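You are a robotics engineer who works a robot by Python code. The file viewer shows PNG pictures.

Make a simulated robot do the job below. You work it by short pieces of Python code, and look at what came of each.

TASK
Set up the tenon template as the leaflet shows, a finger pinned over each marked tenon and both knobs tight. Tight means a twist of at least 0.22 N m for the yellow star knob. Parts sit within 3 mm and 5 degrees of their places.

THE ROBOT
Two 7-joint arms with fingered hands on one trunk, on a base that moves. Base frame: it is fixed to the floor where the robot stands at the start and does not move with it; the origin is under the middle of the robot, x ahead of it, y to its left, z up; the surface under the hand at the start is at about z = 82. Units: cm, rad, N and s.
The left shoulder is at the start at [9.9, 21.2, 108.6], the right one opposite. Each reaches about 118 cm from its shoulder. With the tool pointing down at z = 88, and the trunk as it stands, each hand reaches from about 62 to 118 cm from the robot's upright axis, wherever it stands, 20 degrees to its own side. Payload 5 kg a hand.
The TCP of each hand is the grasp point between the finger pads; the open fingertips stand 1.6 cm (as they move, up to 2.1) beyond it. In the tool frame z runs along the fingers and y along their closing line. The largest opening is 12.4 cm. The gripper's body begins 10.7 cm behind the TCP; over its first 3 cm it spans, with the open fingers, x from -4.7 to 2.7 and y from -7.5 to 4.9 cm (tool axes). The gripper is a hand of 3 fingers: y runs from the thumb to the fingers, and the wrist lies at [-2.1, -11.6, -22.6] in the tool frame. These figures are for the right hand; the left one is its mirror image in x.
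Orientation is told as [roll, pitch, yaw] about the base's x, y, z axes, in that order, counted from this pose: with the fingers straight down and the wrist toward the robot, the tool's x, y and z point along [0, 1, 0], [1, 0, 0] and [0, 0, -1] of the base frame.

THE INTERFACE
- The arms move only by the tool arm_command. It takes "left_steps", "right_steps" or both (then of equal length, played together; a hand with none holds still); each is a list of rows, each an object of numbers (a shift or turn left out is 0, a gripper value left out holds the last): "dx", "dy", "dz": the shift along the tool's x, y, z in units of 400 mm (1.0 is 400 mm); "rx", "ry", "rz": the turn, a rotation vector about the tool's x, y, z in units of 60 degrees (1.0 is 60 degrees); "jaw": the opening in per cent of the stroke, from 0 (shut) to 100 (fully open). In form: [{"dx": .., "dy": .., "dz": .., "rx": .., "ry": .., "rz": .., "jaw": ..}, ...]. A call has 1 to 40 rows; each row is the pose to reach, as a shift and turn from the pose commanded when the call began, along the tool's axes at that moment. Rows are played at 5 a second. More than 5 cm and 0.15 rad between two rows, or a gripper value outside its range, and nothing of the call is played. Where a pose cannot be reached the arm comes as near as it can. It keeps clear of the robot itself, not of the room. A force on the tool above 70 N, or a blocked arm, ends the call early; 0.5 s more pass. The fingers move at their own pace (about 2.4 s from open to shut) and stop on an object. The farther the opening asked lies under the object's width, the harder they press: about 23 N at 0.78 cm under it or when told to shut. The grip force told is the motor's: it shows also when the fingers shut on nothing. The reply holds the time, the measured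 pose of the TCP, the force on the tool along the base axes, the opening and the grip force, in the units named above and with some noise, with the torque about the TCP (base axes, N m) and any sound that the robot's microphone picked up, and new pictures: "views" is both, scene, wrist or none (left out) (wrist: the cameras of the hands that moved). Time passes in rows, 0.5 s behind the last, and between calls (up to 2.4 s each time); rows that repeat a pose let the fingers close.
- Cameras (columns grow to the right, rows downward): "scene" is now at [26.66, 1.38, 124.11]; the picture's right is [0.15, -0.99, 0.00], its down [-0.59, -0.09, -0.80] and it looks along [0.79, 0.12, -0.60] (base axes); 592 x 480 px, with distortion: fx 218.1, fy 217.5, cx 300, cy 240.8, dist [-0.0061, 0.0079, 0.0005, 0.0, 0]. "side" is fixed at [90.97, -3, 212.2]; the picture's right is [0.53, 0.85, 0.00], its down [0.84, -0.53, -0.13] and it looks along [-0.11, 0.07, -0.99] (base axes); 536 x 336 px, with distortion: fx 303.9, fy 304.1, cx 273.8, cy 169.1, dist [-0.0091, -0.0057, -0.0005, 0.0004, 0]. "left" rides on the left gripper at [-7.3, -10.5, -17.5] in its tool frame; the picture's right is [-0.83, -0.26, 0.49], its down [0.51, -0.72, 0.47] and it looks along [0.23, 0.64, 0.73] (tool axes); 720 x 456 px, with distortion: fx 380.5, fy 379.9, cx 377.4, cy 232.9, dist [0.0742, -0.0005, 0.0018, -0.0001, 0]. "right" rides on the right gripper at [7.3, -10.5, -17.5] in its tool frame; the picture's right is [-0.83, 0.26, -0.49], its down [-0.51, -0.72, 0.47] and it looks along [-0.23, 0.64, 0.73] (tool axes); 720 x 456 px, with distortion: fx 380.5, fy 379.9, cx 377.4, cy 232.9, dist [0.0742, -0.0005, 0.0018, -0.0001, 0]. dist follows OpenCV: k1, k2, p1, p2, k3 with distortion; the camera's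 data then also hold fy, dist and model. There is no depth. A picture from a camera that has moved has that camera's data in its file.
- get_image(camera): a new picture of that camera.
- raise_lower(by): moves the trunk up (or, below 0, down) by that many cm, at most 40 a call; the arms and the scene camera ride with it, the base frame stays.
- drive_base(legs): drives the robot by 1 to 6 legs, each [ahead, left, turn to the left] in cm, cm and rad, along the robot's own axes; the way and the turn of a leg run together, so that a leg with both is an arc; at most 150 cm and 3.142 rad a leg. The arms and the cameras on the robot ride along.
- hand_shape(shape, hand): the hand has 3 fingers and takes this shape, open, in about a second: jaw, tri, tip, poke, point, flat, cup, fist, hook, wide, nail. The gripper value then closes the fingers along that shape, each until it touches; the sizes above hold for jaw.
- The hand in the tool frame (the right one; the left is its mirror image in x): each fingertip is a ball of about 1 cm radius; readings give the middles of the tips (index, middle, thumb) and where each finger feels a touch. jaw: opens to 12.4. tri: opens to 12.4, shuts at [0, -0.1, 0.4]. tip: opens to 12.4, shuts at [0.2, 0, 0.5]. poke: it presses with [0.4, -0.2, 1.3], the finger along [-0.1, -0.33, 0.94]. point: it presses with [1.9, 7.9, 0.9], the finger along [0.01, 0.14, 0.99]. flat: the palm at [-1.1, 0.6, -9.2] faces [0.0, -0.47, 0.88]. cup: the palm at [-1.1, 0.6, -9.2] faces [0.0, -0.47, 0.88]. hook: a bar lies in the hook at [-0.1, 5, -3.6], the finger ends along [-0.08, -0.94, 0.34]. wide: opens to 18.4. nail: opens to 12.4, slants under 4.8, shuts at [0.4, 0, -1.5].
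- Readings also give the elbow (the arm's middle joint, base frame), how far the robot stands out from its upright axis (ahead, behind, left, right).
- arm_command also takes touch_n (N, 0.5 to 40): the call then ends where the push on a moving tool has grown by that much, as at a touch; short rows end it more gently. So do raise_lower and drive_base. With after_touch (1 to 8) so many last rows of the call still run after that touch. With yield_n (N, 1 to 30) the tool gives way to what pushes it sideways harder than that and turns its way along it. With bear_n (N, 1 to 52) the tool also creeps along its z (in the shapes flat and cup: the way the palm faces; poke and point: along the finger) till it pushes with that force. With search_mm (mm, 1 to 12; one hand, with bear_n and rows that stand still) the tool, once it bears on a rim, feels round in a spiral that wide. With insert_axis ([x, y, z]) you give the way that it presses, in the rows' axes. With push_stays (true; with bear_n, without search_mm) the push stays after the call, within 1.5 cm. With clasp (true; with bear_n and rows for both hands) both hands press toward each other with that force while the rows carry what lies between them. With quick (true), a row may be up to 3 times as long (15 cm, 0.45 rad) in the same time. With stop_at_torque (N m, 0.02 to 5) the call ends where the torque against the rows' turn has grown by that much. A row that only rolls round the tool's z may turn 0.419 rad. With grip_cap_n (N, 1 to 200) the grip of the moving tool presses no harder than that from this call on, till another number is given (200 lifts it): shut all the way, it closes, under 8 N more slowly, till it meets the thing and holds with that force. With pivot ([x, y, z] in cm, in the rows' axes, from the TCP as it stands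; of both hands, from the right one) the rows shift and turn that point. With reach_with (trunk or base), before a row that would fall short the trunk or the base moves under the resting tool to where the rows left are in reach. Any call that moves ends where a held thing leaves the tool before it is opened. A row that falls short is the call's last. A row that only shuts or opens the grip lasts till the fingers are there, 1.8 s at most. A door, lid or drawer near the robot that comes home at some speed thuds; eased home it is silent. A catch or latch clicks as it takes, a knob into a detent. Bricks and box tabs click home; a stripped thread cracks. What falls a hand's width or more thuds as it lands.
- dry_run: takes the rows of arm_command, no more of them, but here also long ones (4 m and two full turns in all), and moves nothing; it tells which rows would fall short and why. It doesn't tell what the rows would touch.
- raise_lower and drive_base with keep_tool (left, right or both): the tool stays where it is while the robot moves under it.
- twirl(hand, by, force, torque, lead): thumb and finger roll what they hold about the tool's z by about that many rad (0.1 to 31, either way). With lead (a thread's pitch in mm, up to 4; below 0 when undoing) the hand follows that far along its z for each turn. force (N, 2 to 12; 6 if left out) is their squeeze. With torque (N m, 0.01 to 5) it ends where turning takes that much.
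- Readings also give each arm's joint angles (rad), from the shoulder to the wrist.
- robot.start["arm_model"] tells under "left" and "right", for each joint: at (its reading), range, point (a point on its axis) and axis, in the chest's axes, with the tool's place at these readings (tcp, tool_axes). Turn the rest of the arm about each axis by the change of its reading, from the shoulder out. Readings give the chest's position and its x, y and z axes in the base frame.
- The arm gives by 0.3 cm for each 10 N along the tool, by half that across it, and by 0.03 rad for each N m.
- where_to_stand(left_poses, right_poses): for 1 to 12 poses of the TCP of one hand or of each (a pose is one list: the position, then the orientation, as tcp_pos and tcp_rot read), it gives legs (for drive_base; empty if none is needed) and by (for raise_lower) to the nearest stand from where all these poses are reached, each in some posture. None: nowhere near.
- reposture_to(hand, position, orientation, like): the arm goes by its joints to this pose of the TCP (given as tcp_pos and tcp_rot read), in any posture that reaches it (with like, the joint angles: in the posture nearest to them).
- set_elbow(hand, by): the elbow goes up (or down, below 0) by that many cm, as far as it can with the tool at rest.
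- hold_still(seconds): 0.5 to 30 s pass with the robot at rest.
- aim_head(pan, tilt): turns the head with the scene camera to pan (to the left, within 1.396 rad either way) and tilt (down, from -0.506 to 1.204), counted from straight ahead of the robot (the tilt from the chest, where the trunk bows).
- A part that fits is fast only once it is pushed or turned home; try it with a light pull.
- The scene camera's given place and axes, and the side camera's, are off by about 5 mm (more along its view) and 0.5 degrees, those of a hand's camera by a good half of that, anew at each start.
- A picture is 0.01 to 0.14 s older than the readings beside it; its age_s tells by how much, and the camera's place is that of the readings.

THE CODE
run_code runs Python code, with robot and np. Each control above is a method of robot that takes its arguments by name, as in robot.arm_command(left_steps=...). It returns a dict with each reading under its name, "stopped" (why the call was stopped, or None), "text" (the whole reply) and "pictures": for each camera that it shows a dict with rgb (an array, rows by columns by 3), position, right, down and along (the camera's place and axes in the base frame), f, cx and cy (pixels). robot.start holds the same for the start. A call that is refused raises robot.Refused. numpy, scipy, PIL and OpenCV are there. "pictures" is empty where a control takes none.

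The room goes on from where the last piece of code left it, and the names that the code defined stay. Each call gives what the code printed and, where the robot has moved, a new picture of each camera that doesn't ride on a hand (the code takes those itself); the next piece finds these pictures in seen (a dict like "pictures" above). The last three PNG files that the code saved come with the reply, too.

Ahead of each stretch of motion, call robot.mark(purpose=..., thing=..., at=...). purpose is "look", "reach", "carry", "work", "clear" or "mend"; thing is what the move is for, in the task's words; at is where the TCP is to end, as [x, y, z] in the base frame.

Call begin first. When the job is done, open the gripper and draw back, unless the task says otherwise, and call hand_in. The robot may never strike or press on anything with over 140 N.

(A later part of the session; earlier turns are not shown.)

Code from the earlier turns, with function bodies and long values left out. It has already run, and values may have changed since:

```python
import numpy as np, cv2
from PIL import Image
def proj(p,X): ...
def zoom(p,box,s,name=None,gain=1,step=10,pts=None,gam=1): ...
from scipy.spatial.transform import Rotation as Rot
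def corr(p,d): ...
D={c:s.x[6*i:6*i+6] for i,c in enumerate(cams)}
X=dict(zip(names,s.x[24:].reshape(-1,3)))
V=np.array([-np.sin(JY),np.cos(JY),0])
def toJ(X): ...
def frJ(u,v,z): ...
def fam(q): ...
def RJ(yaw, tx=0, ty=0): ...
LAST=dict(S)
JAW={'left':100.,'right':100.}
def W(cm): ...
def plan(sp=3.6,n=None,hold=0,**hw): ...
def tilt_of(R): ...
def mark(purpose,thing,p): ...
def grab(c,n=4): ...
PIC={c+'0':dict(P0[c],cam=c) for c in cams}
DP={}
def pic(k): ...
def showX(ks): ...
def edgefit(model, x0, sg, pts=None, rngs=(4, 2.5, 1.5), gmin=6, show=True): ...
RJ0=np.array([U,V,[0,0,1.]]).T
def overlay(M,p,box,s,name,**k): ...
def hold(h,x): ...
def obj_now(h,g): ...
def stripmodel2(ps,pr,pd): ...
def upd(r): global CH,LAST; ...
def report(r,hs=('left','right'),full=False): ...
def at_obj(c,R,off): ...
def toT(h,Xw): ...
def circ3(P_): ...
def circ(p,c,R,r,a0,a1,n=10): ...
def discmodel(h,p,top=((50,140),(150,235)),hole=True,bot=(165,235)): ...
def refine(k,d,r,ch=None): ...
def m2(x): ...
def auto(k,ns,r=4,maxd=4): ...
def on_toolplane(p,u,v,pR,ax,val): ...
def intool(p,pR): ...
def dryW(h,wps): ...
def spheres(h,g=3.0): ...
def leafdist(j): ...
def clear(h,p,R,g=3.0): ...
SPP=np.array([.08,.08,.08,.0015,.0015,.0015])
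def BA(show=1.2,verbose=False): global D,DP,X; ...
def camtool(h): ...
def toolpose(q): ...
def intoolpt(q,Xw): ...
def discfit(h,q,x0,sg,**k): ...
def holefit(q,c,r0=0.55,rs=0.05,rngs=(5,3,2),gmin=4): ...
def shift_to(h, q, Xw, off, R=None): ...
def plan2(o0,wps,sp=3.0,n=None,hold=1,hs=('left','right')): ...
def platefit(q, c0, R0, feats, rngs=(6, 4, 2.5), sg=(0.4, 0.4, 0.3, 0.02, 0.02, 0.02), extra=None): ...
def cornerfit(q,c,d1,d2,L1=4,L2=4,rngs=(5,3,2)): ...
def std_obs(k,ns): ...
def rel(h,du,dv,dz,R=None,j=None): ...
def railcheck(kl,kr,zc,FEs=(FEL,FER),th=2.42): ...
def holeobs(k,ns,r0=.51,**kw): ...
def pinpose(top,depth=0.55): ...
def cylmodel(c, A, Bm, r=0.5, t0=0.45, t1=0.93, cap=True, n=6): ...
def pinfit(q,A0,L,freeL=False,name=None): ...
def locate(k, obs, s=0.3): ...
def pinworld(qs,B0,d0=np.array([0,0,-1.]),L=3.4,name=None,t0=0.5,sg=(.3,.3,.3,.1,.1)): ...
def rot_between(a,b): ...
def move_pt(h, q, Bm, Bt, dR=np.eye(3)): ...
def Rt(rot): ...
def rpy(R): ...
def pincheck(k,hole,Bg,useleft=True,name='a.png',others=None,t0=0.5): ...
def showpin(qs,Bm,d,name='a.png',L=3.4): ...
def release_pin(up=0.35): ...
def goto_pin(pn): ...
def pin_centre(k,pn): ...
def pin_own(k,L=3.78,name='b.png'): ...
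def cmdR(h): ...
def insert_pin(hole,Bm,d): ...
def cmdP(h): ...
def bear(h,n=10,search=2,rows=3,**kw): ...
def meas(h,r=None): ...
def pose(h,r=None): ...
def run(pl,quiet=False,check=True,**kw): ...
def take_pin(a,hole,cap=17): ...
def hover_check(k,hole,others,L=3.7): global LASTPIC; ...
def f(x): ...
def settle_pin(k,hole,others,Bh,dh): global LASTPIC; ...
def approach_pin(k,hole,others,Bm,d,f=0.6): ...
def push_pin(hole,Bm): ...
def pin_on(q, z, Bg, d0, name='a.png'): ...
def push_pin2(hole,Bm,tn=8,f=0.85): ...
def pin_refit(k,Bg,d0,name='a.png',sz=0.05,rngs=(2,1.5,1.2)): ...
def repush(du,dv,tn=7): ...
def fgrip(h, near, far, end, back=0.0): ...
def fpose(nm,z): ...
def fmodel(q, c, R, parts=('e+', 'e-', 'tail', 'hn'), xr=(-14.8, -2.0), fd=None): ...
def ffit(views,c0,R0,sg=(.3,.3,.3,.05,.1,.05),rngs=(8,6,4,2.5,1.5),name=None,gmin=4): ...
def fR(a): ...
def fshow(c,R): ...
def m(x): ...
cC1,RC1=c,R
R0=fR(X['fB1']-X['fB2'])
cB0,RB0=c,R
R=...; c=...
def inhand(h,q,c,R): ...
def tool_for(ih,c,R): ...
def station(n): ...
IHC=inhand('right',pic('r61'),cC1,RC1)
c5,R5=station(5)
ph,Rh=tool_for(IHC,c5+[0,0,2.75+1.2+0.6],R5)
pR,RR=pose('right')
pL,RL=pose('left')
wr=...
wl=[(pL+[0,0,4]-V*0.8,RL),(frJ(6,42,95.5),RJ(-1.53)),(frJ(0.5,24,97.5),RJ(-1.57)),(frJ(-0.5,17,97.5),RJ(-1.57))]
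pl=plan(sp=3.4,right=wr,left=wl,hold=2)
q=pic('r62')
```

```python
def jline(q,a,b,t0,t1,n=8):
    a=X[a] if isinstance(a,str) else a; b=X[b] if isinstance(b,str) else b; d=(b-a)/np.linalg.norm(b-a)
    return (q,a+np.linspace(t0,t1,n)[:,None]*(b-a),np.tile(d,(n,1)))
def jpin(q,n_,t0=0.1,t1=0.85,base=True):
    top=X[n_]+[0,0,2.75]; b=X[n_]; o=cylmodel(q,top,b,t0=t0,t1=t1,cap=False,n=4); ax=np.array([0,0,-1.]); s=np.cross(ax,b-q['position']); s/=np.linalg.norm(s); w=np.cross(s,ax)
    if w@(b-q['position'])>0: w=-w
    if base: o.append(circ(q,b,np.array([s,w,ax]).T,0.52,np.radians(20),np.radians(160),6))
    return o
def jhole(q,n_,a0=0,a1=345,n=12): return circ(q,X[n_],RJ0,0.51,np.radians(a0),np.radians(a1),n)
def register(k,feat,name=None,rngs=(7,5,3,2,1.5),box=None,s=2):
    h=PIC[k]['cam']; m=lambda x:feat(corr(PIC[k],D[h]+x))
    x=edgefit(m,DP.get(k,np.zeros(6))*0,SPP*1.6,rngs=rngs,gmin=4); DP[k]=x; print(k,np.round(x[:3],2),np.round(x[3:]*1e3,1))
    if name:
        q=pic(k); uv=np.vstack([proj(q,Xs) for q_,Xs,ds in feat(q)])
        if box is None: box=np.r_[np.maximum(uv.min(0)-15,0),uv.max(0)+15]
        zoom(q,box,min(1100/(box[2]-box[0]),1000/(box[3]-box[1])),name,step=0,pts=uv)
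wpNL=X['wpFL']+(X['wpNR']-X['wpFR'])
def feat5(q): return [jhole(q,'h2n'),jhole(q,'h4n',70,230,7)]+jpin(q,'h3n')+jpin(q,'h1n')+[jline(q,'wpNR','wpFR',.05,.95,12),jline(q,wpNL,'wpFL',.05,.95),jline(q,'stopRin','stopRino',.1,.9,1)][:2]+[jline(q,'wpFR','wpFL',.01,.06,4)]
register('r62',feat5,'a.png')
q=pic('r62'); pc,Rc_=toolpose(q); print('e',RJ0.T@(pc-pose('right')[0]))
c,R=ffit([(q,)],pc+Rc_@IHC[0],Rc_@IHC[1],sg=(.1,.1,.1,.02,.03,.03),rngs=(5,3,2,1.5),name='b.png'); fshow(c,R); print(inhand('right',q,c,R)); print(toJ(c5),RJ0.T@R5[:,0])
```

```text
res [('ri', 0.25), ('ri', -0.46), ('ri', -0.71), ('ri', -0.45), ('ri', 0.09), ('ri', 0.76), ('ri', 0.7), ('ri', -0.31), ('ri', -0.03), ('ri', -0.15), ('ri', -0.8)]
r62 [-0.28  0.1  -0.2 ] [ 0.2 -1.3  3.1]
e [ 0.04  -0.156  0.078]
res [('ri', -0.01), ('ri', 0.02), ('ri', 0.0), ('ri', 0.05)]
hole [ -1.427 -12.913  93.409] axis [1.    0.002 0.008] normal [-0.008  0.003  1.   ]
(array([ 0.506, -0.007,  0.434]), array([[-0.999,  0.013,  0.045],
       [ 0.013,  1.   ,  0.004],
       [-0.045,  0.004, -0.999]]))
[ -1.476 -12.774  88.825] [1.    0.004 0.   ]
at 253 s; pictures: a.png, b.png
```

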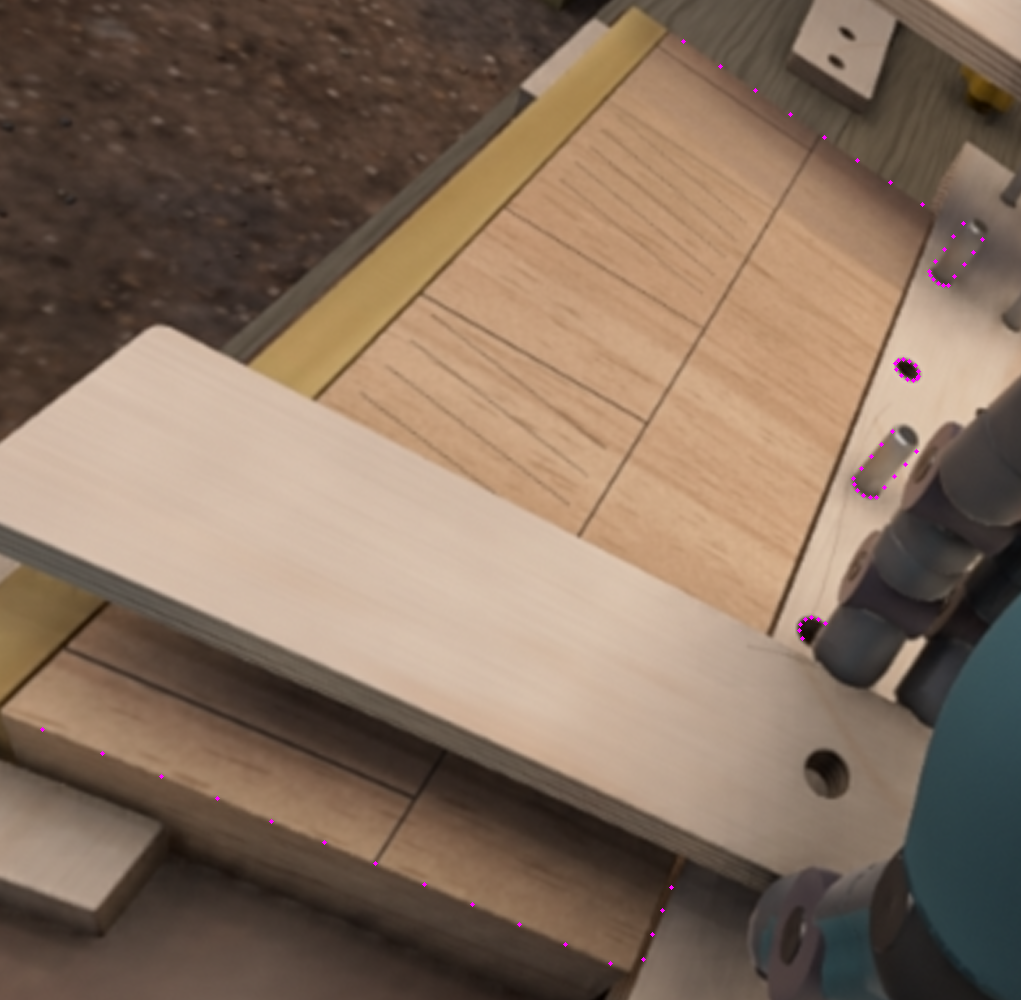

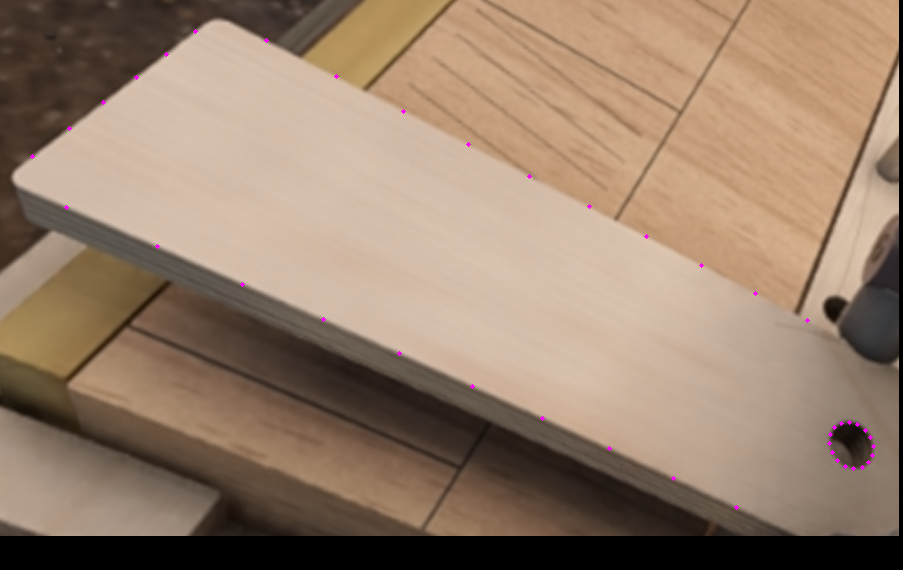

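```python
def featL(q): return [jhole(q,'h2n'),jhole(q,'h4n'),jhole(q,'h4f')]+jpin(q,'h3n')+jpin(q,'h5n',0.45,0.85)+cylmodel(q,X['studLt'],np.r_[X['studLt'][:2],88.825],r=0.4,t0=.1,t1=.9,cap=False)+[jline(q,wpNL,'wpFL',.75,.95,4)][:0]
register('l62',featL,'a.png')
ql=pic('l62')
M=fmodel(ql,c,R,('e+','e-','b+','tail'))+jpin(ql,'h5n')
overlay(M,ql,(290,0,490,160),5,'b.png')
qs=pic('s62'); o=holeobs('s62',['h2n','h2f','h4n']); 
M=fmodel(qs,c,R,('e+','e-','tail','hn','hf'))
overlay(M,qs,(310,205,380,290),10,'c.png',gain=0.9)
```

```text
res [('le', 0.45), ('le', 0.54), ('le', 0.53), ('le', -0.02), ('le', 0.44), ('le', -0.23), ('le', 0.4), ('le', -0.1), ('le', 0.54), ('le', -1.46), ('le', 0.29)]
l62 [ 0.3   0.09 -0.18] [ 0.2 -0.1 -1.7]
s62 {'h2n': [-0.0, 0.1], 'h2f': [0.3, -0.2], 'h4n': [-0.0, -0.1]}
at 253 s; pictures: a.png, b.png, c.png
```

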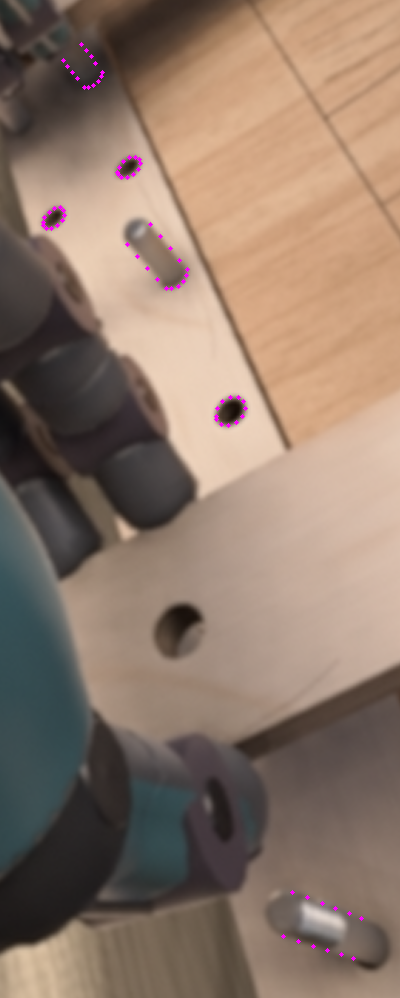

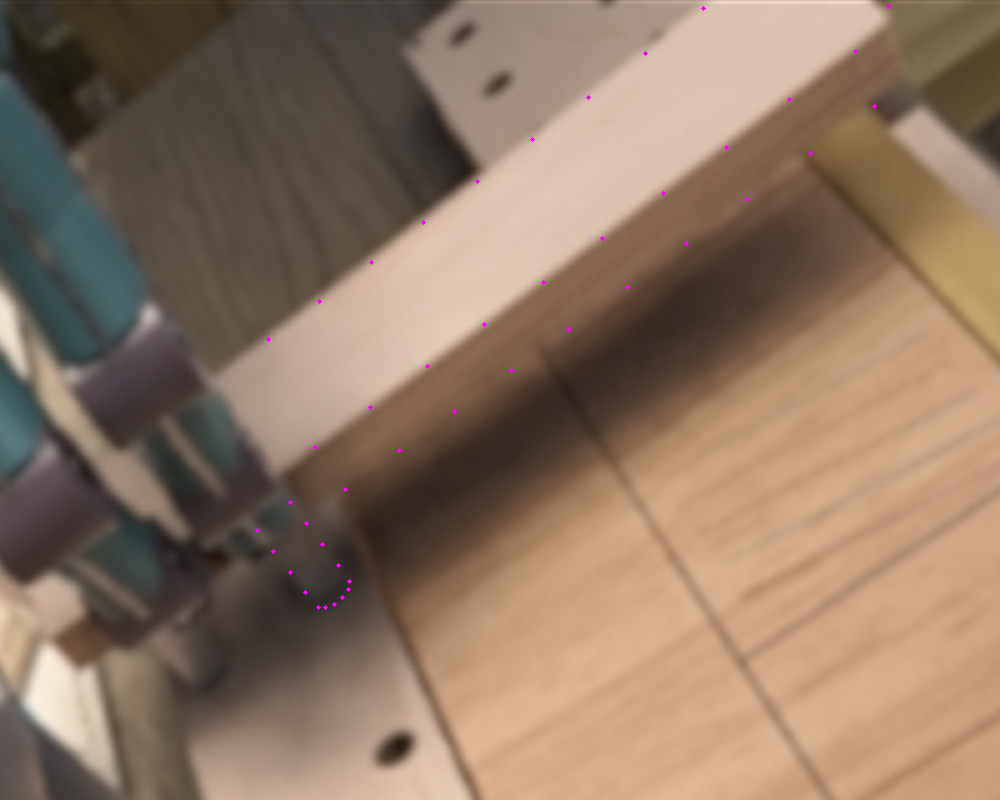

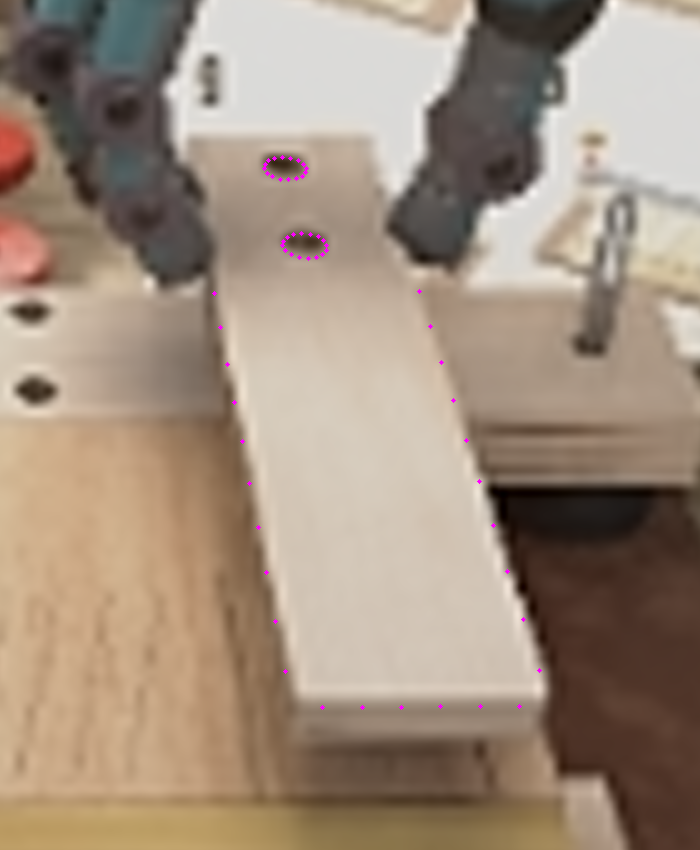

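```python
def lower_finger(h,c,R,n,tn=5,extra=(0,0),j=W(3.8)):
    cs,Rs=station(n); need=toJ(cs)-toJ(c)+np.r_[extra,0]; gap=c[2]-1.2-cs[2]-2.75; pz=meas(h)[0][2]
    p0,R0=pose(h); dR=Rs@R.T; ang=Rot.from_matrix(dR).as_rotvec()
    if np.linalg.norm(ang)<0.015: dR=np.eye(3)
    pe=c+dR@(p0-c)+RJ0@np.r_[need[:2],0]; Re=dR@R0
    hs=[gap*.6,gap*.3,0.05,-0.15,-0.4,-0.8,-1.3,-1.8,-2.3,-2.65,-2.85,-3.0,-3.1,-3.1]
    run({h:[(pe+[0,0,hh-gap],Re,j) for hh in hs]},touch_n=tn); dep=-(gap+meas(h)[0][2]-pz); print('gap %.2f need'%gap,need[:2],'depth %.2f'%dep); return dep
mark('carry','finger',pose('right')[0]-[0,0,3.4])
dep=lower_finger('right',c,R,5)
PIC['r63']=grab('right'); zoom(PIC['r63'],(0,100,480,456),2.2,'a.png',step=0,gain=1.1)
```

```text
STOPPED: stopped in row 14 (right hand): the force on the tool changed by as much as was asked; the commanded pose now lies on the row's line, as far along as the tool got
right J [ -1.08 -12.68  90.41] yaw,tx,ty [1.564 0.002 0.037] F [0.0, 0.0, 1.0] T [-0.03, -0.03, 0.0] gap 4.44 grip 18.8
   q [1.972, 0.592, -1.152, 1.607, 1.841, -1.401, -0.717] elbJ [-30. -52. 101.] tips [[0.83, 3.05, 0.44], [-1.51, 3.21, 0.42], [-0.02, -3.39, 0.25]] touch [[0.81, 2.41, 0.49], [-1.51, 2.34, 0.34], [-0.02, -2.6, 0.46]]
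t 256.4
gap 0.63 need [-0.049  0.139] depth 2.81
at 256 s; pictures: scene, side, a.png
```

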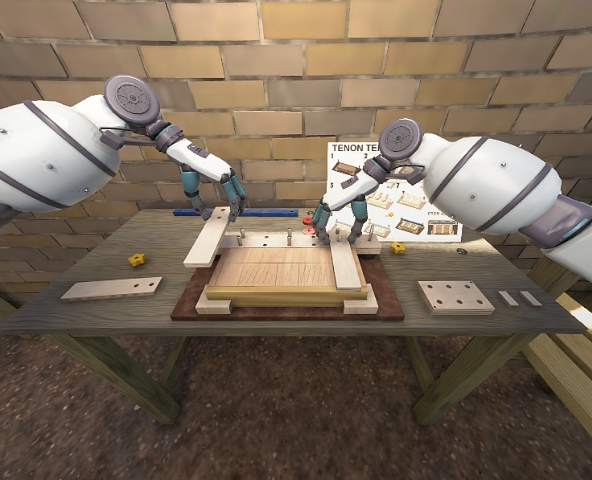

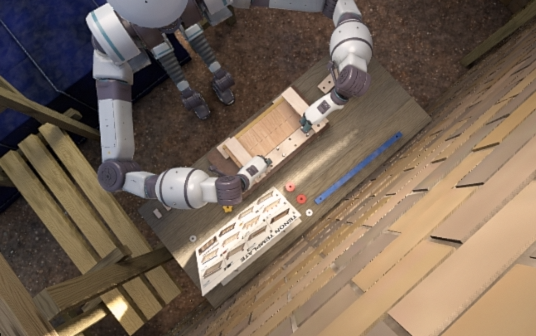

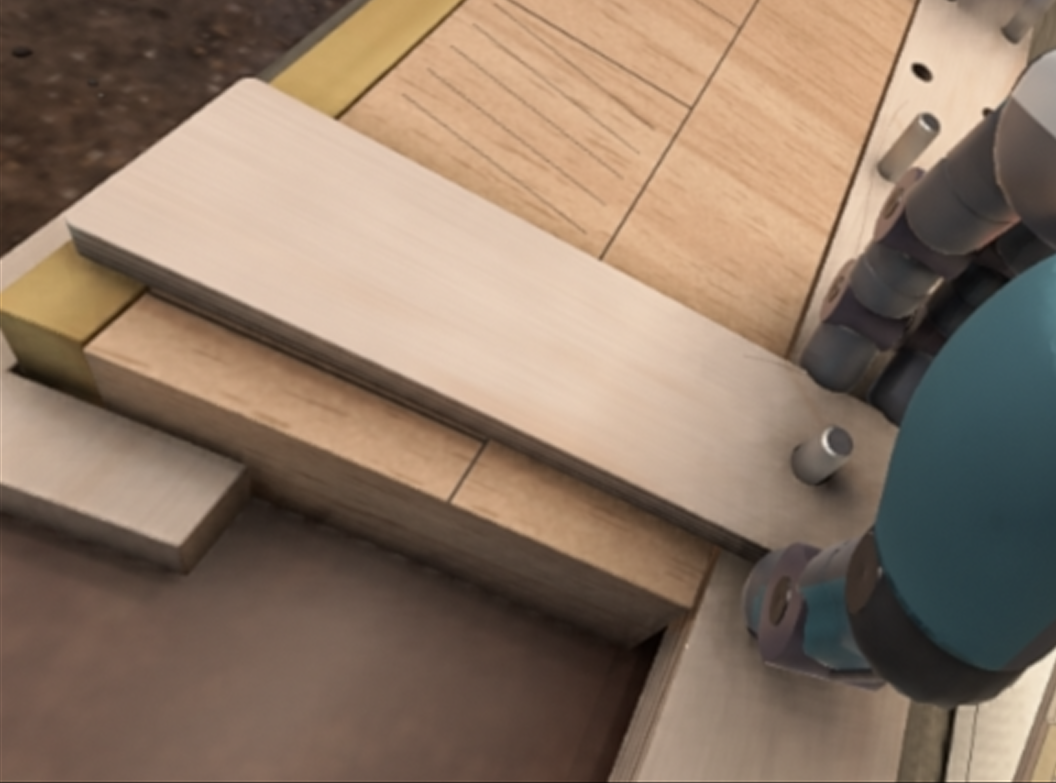

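```python
ql=pic('l62'); pc,Rc_=toolpose(ql)
c,R=ffit([(ql,)],pc+Rc_@np.array([-0.5,-0.15,0.5]),fR(Rc_[:,0])@Rot.from_rotvec([0,-0.04,0]).as_matrix(),rngs=(14,10,6,4,2.5,1.5),name='b.png'); fshow(c,R)
IHB=inhand('left',ql,c,R); print(IHB)
```

```text
res [('le', 0.03), ('le', -0.0), ('le', -0.01), ('le', 0.12)]
hole [-0.839 17.231 96.9  ] axis [0.999 0.001 0.032] normal [-0.032  0.01   0.999]
(array([-0.384, -0.028,  0.522]), array([[ 0.999,  0.008, -0.035],
       [ 0.008, -1.   , -0.007],
       [-0.035,  0.007, -0.999]]))
at 256 s; pictures: b.png
```

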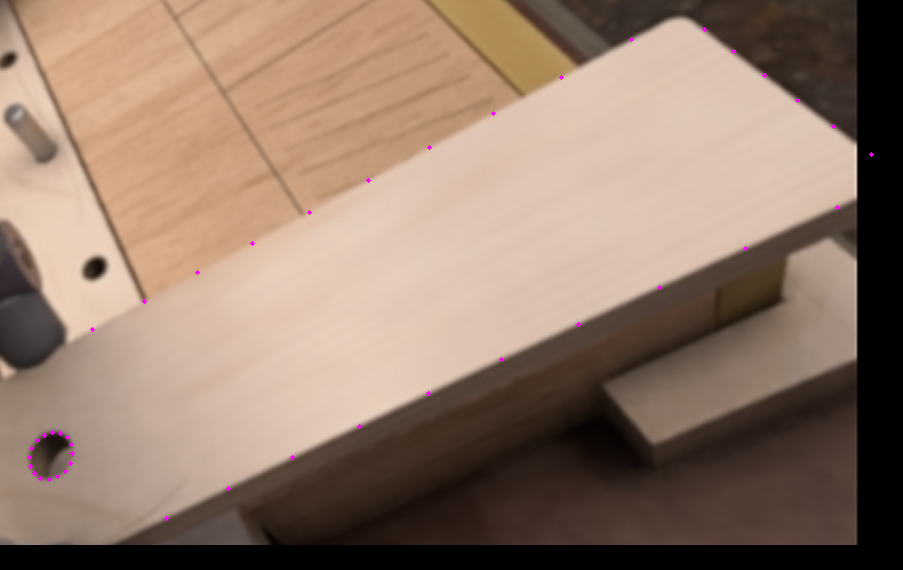

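```python
pR,RR=pose('right'); mark('clear','finger',frJ(-0.5,-22,99))
run({'right':[(pR+[0,0,0.08],RR,W(6.3))]*2},quiet=True); print(LAST['right_fingertips'],LAST['right_contact_force'])
c3,R3=station(3); ph,Rh=tool_for(IHB,c3+[0,0,2.75+1.2+0.6],R3); print(toJ(ph),tilt_of(Rh))
pR,RR=pose('right'); pL,RL=pose('left')
wr=[(pR+[0,0,3],RR),(pR+[0,0,6.2]-V*1.5,RR),(frJ(-0.5,-22,99),RJ(1.45),W(5.8))]
wl=[(ph+[0,0,2.6]+V*6,Rh),(ph+[0,0,1]+V*.5,Rh),(ph,Rh)]
a=plan(sp=2.6,right=wr)['right']; b=plan(sp=3.2,left=wl,hold=2)['left']
b=[(pL,RL,JAW['left'])]*3+b; n=max(len(a),len(b)); a+= [a[-1]]*(n-len(a)); b+=[b[-1]]*(n-len(b))
print([round(toJ(y[0])[1]-toJ(x[0])[1],1) for x,y in zip(a,b)])
mark('carry','finger',ph-[0,0,3.3])
run({'right':a,'left':b})
PIC['r64']=grab('right'); PIC['l64']=grab('left'); PIC['s64']=grab('scene',8)
Image.fromarray(np.hstack([zoom(PIC[k],(0,0,720,456),1.1,None,step=0,gain=1.1) for k in('l64','r64')])).save('a.png')
```

```text
[[0.9, 4.05, 0.49], [-1.52, 4.17, 0.55], [0.01, -4.3, 0.36]] [0.2, 0.2, -0.6]
[-1.128  0.168 93.882] [-1.559  0.007 -0.035]
[np.float64(29.7), np.float64(29.7), np.float64(29.7), np.float64(30.2), np.float64(30.5), np.float64(30.4), np.float64(29.6), np.float64(28.3), np.float64(26.5), np.float64(24.4), np.float64(22.9), np.float64(22.3), np.float64(22.2), np.float64(22.2), np.float64(22.2)]
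right J [ -0.56 -21.93  99.13] yaw,tx,ty [ 1.452 -0.     0.003] F [-0.02, -0.02, 0.2] T [-0.01, -0.01, 0.02] gap 5.9 grip 0.2
   q [2.059, 0.716, -1.087, 1.597, 1.901, -1.475, -0.695] elbJ [-34. -57. 105.] tips [[0.94, 3.95, 0.51], [-1.48, 3.95, 0.51], [-0.03, -4.09, 0.36]] touch None
left J [-0.98  0.25 93.85] yaw,tx,ty [-1.556  0.005 -0.035] F [-0.1, -0.62, -0.87] T [0.03, -0.07, 0.02] gap 4.25 grip 13.5
   q [1.925, 0.798, -1.03, 1.78, 1.768, -1.382, -0.463] elbJ [-22.  46. 101.] tips [[-0.92, 2.98, 0.5], [1.59, 3.07, 0.5], [0.13, -3.58, 0.36]] touch [[-0.91, 2.28, 0.46], [1.63, 2.4, 0.49], [0.06, -2.68, 0.44]]
t 261.1
at 261 s; pictures: scene, side, a.png
```

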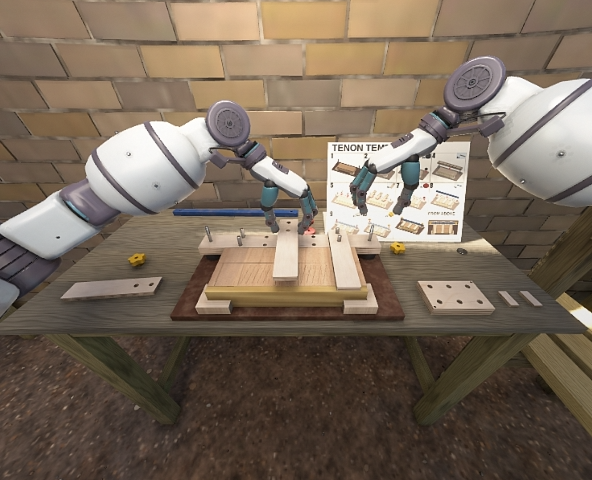

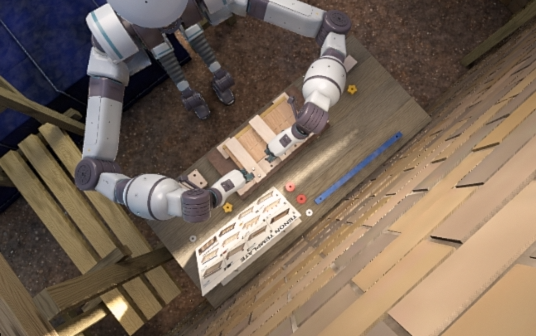

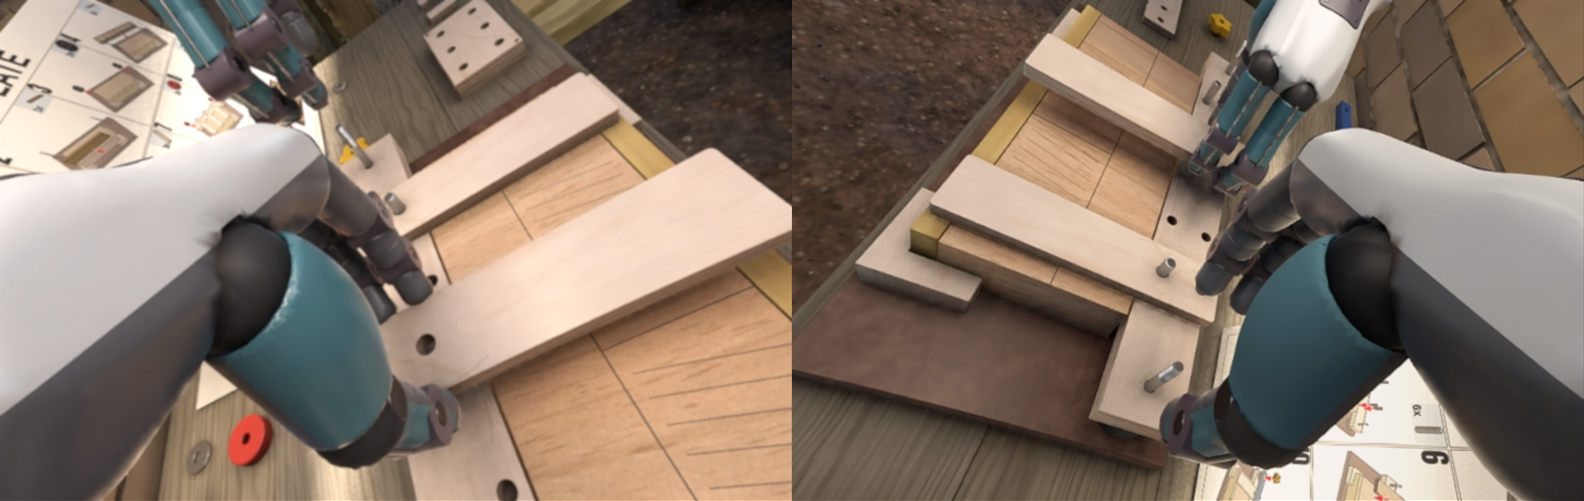

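```python
def jstud(q,n_,z=88.825,t0=.15,t1=.9): return cylmodel(q,X[n_],np.r_[X[n_][:2],z],r=0.4,t0=t0,t1=t1,cap=False,n=5)
def jpin2(q,n_):
    top=X[n_]+[0,0,2.75]; b=X[n_]+[0,0,1.2]; o=cylmodel(q,top,b,t0=.2,t1=.85,cap=False,n=3); ax=np.array([0,0,-1.]); s=np.cross(ax,b-q['position']); s/=np.linalg.norm(s); w=np.cross(s,ax)
    if w@(b-q['position'])>0: w=-w
    return o+[circ(q,b,np.array([s,w,ax]).T,0.55,np.radians(20),np.radians(160),6)]
def feat3(q): return [jhole(q,'h2n'),jhole(q,'h4n',130,290,6)]+jstud(q,'studRt')+jpin2(q,'h5n')[1:]+[jline(q,'wpNR','wpFR',.05,.9,8)][:0]
register('l64',feat3,'a.png')
q=pic('l64'); pc,Rc_=toolpose(q); print('e',RJ0.T@(pc-pose('left')[0]))
c,R=ffit([(q,)],pc+Rc_@IHB[0],Rc_@IHB[1],sg=(.1,.1,.1,.02,.03,.03),rngs=(5,3,2,1.5)); fshow(c,R); print(inhand('left',q,c,R)[0]); print(toJ(c3),RJ0.T@R3[:,0])
register('r64',lambda q:[jhole(q,'h4n'),jhole(q,'h4f'),jline(q,'wpNR','wpFR',.05,.95,12)]+jstud(q,'studRt')+jpin2(q,'h5n')+jpin(q,'h1n'),'b.png')
c_,R_=ffit([(pic('r64'),('e+','e-','tail'),(-14.8,-3)),(pic('s64'),('e+','e-','tail','hn','hf'))],c,R,sg=(.15,.15,.15,.01,.01,.01),rngs=(3,2,1.5),name='c.png'); fshow(c_,R_)
```

```text
res [('le', -0.12), ('le', 0.28), ('le', 0.33), ('le', 0.68), ('le', -0.15), ('le', -0.01)]
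l64 [ 0.26 -0.1  -0.14] [-0.8  0.1 -2.7]
e [ 0.139  0.09  -0.096]
res [('le', 0.04), ('le', -0.05), ('le', -0.03), ('le', 0.2)]
hole [-1.373  0.273 93.248] axis [1.    0.008 0.007] normal [-0.007 -0.001  1.   ]
[-0.366 -0.018  0.551]
[-1.53   0.195 88.825] [1.    0.004 0.   ]
res [('ri', 0.34), ('ri', 0.32), ('ri', -0.23), ('ri', -0.82), ('ri', 0.28), ('ri', 0.38), ('ri', 0.23), ('ri', -0.19), ('ri', -0.0), ('ri', 0.17), ('ri', -0.08)]
r64 [-0.04 -0.03 -0.3 ] [-1.8 -4.7  0.2]
res [('ri', -0.04), ('ri', 0.03), ('ri', 0.05), ('sc', -0.07), ('sc', 0.03), ('sc', 0.02), ('sc', 0.21), ('sc', 0.25)]
hole [-1.454  0.305 93.402] axis [1.    0.012 0.015] normal [-0.015  0.006  1.   ]
at 261 s; pictures: a.png, b.png, c.png
```

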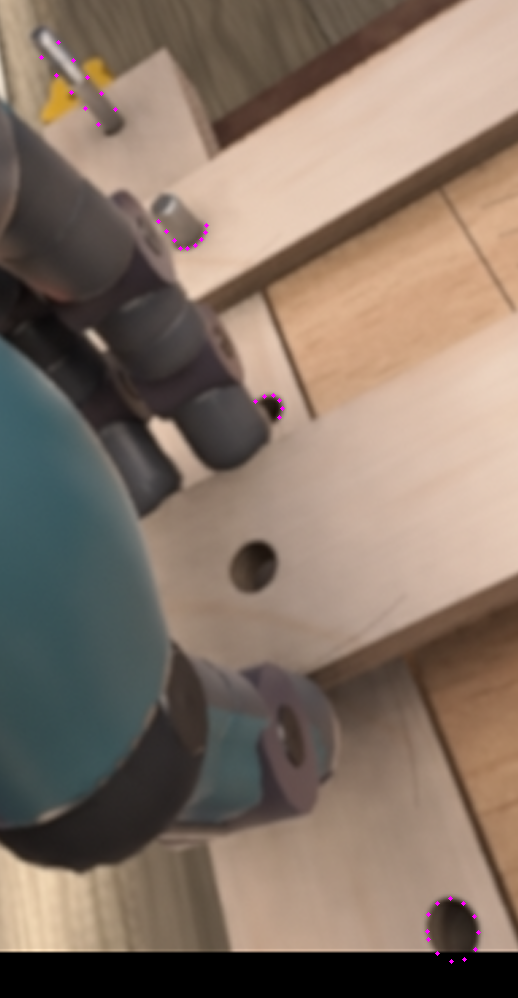

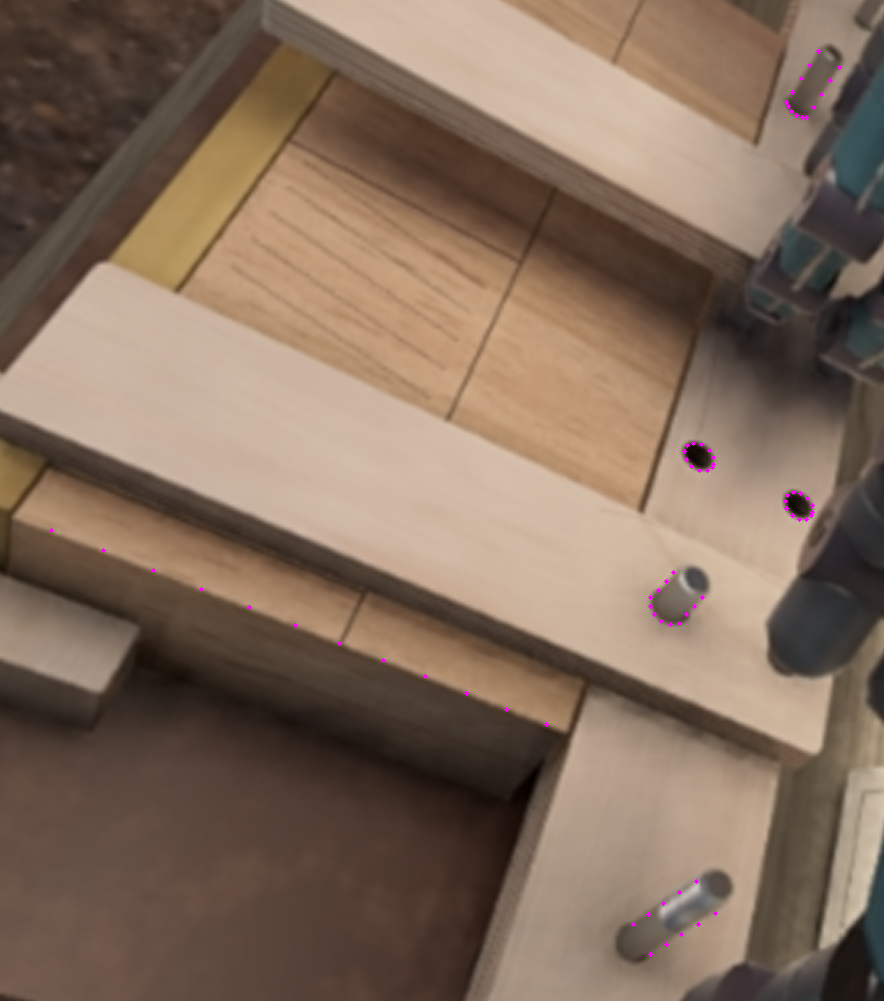

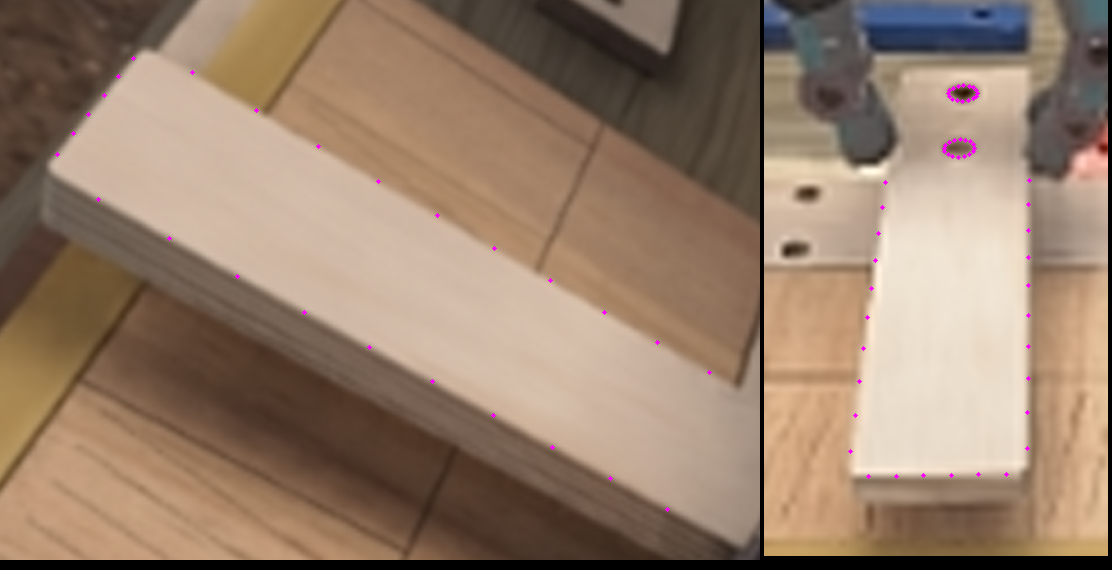

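```python
cm=frJ(-1.42,0.305,93.34)
dep=lower_finger('left',cm,R,3)
PIC['l65']=grab('left'); zoom(PIC['l65'],(240,100,720,456),2.2,'a.png',step=0,gain=1.1)
```

```text
STOPPED: stopped in row 13 (left hand): the force on the tool changed by as much as was asked; the commanded pose now lies on the row's line, as far along as the tool got
left J [-1.06  0.05 90.53] yaw,tx,ty [-1.556  0.006 -0.041] F [-0.5, -0.1, 1.0] T [0.02, -0.03, -0.02] gap 4.27 grip 14.0
   q [1.876, 0.801, -1.037, 1.785, 1.742, -1.353, -0.482] elbJ [-22.  46.  99.] tips [[-0.83, 3.04, 0.54], [1.59, 3.07, 0.5], [-0.02, -3.34, 0.39]] touch [[-0.76, 2.39, 0.52], [1.57, 2.33, 0.51], [-0.01, -2.69, 0.48]]
t 264.3
gap 0.56 need [-0.11 -0.11] depth 2.75
at 264 s; pictures: scene, side, a.png
```

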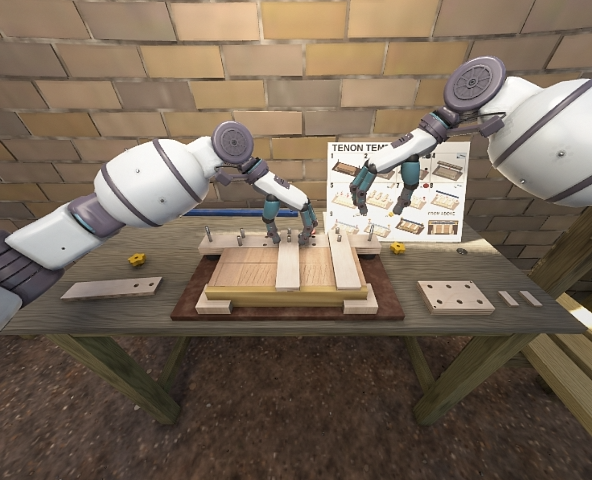

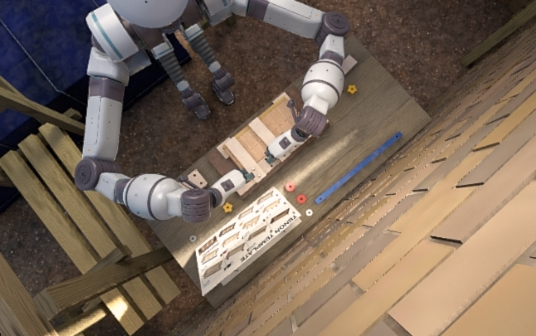

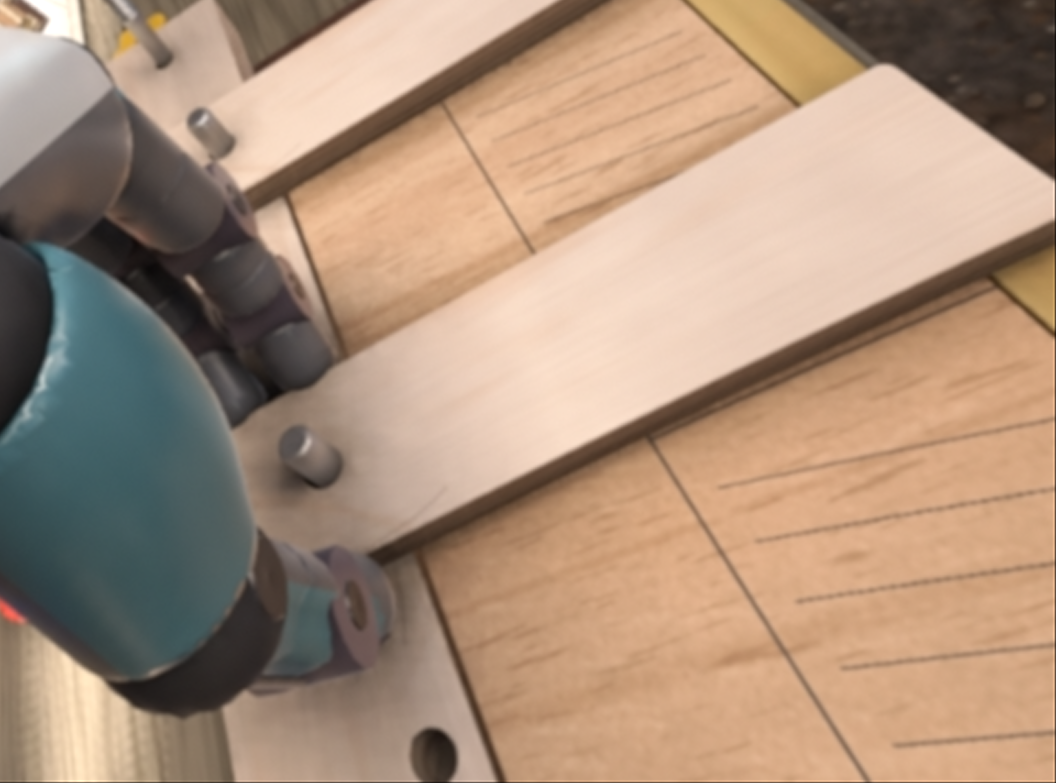

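```python
showX(['redN','redF'])
for yw in(0.1,0.3,0.5): print('R redN',yw,clear('right',X['redN']+[0,0,.4],RJ(yw),3.7),dryW('right',[(frJ(8,-10,98),RJ(.9)),(X['redN']+[0,0,.4],RJ(yw))])[:2])
for yw in(0.3,0,-0.3,-0.6): print('L redF',yw,clear('left',X['redF']+[0,0,.4],RJ(yw),3.7),dryW('left',[(frJ(8,0,98),RJ(-1)),(X['redF']+[0,0,.4],RJ(yw))])[:2])
q=pic('l64'); zoom(q,(150,340,290,456),7,'a.png',step=0,pts=proj(q,np.array([X['redF'],X['washF'],X['redN']])))
```

```text
redN [13.52 -5.47 83.13]
redF [20.48 -5.3  83.18]
R redN 0.1 ('wall', [(10.1, 'mpip'), (11.6, 'mdip')], 'leaf', [(2.1, 'mcp2'), (3.0, 'mdip')]) ('every row is in reach', [2.06, 0.39, -1.43, 1.55, 0.92, -1.26, 0.97])
R redN 0.3 ('wall', [(10.0, 'mpip'), (11.5, 'mdip')], 'leaf', [(2.8, 'mcp2'), (3.0, 'tip')]) ('every row is in reach', [2.04, 0.41, -1.4, 1.54, 1.01, -1.17, 0.73])
R redN 0.5 ('wall', [(10.1, 'mpip'), (11.5, 'mdip')], 'leaf', [(2.0, 'tip'), (2.7, 'ttip')]) ('every row is in reach', [2.03, 0.42, -1.38, 1.5, 1.13, -1.09, 0.46])
L redF 0.3 ('wall', [(4.1, 'mpip'), (4.6, 'ipip')], 'leaf', [(1.8, 'tbase'), (2.1, 'tmcp')]) ('every row is in reach', [1.99, 0.45, -1.29, 1.42, 0.72, -1.58, 1.33])
L redF 0 ('wall', [(3.3, 'mpip'), (4.7, 'ipip')], 'leaf', [(2.7, 'mcp1'), (3.2, 'ipip')]) ('every row is in reach', [1.97, 0.51, -1.27, 1.46, 0.79, -1.4, 1.05])
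L redF -0.3 ('wall', [(3.0, 'mpip'), (4.5, 'mdip')], 'leaf', [(1.7, 'mcp1'), (1.8, 'ipip')]) ('every row is in reach', [1.95, 0.55, -1.24, 1.45, 0.91, -1.25, 0.73])
L redF -0.6 ('wall', [(3.3, 'mpip'), (4.7, 'mdip')], 'leaf', [(0.7, 'ipip'), (1.0, 'mcp1')]) ('every row is in reach', [1.94, 0.56, -1.2, 1.41, 1.1, -1.14, 0.35])
at 264 s; pictures: scene, side, a.png
```

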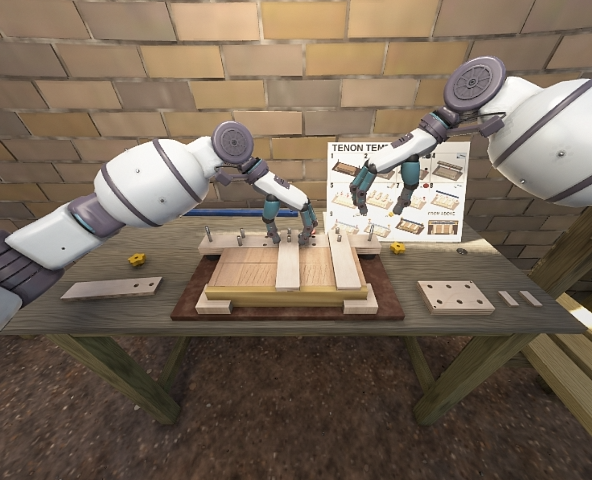

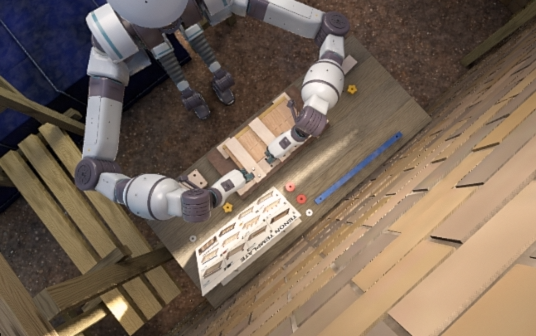

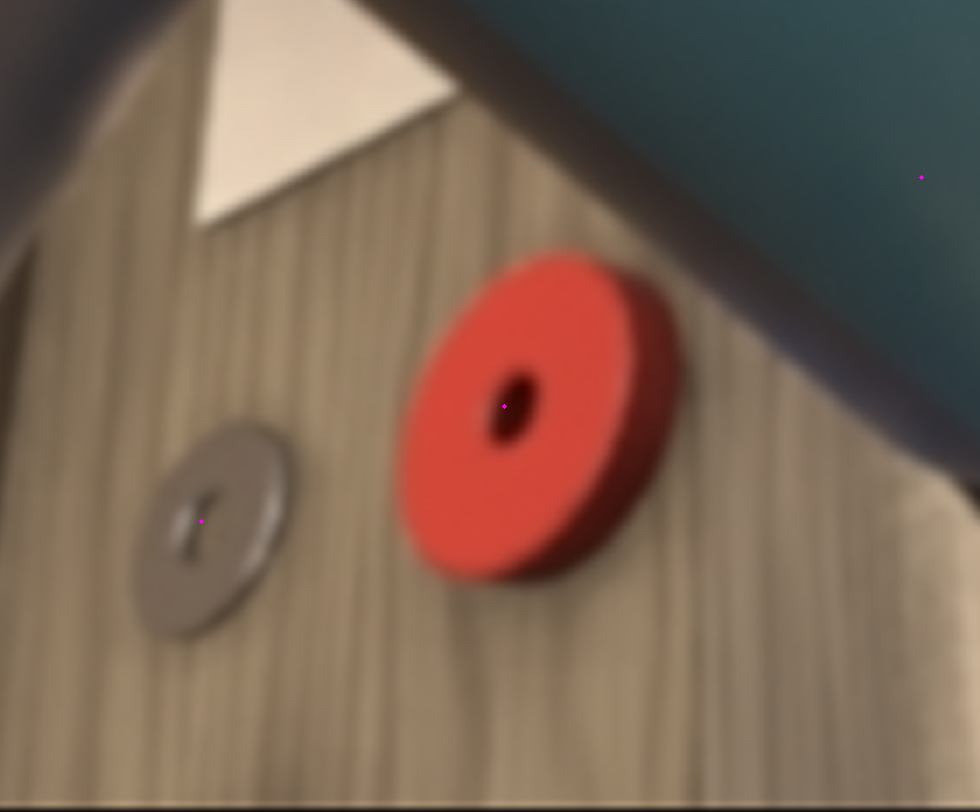

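```python
pL,RL=pose('left'); mark('clear','finger',pL+[0,0,6])
run({'left':[(pL+[0,0,0.08],RL,W(6.3))]*2},quiet=True); print(LAST['left_fingertips'],LAST['left_contact_force'])
pL,RL=pose('left'); pR,RR=pose('right')
gA,RA=fpose('A',87.5)
RRn=RJ(0.3); gN=at_obj(X['redN'],RRn,[-0.3,0,0]); gN[2]=87.3
wl=[(pL+[0,0,3],RL),(frJ(-2,4,97),RJ(-1.4)),(frJ(-7,22,97.5),RJ(-0.6),W(6.7)),(gA+[0,0,4]-V*2,RJ(0.0)),(gA,RA)]
wr=[(frJ(4,-14,98.5),RJ(1.0)),(frJ(11,-6,95),RJ(0.45)),(gN+[0,0,3],RRn),(gN,RRn,W(5.5))]
b=plan(sp=3.8,left=wl,hold=1)['left']; a=plan(n=len(b)-6,right=wr,hold=1)['right']; a=[(pR,RR,JAW['right'])]*(len(b)-len(a))+a
def armdist(a,b):
    o=[]
    for (p,R,j),(p2,R2,j2) in zip(a,b):
        o.append(round(float(min(np.linalg.norm(p+R@c-p2-R2@c2)-r-r2 for _,c,r in spheres('right',4) for _,c2,r2 in spheres('left',4.3))),1))
    return o
print(len(b),armdist(a,b)); print([clear('right',p,R,4)[3][0] for p,R,j in a[5:]])
PL={'right':a,'left':b}
```

```text
[[-0.79, 4.13, 0.51], [1.59, 4.12, 0.46], [0.0, -4.31, 0.39]] [-0.1, 0.6, -0.8]
19 [9.5, 8.7, 8.7, 11.7, 15.1, 18.2, 20.7, 22.2, 23.6, 25.6, 28.0, 30.8, 32.3, 32.2, 32.5, 32.7, 32.8, 32.9, 32.9]
[(12.8, 'mtip'), (12.1, 'mtip'), (10.8, 'mtip'), (9.1, 'mtip'), (7.4, 'mtip'), (5.8, 'mtip'), (4.7, 'mtip'), (4.3, 'mtip'), (4.4, 'mdip'), (3.6, 'mcp2'), (3.2, 'mcp2'), (3.1, 'mcp2'), (3.1, 'mcp2'), (3.1, 'mcp2')]
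at 266 s; pictures: scene, side
```

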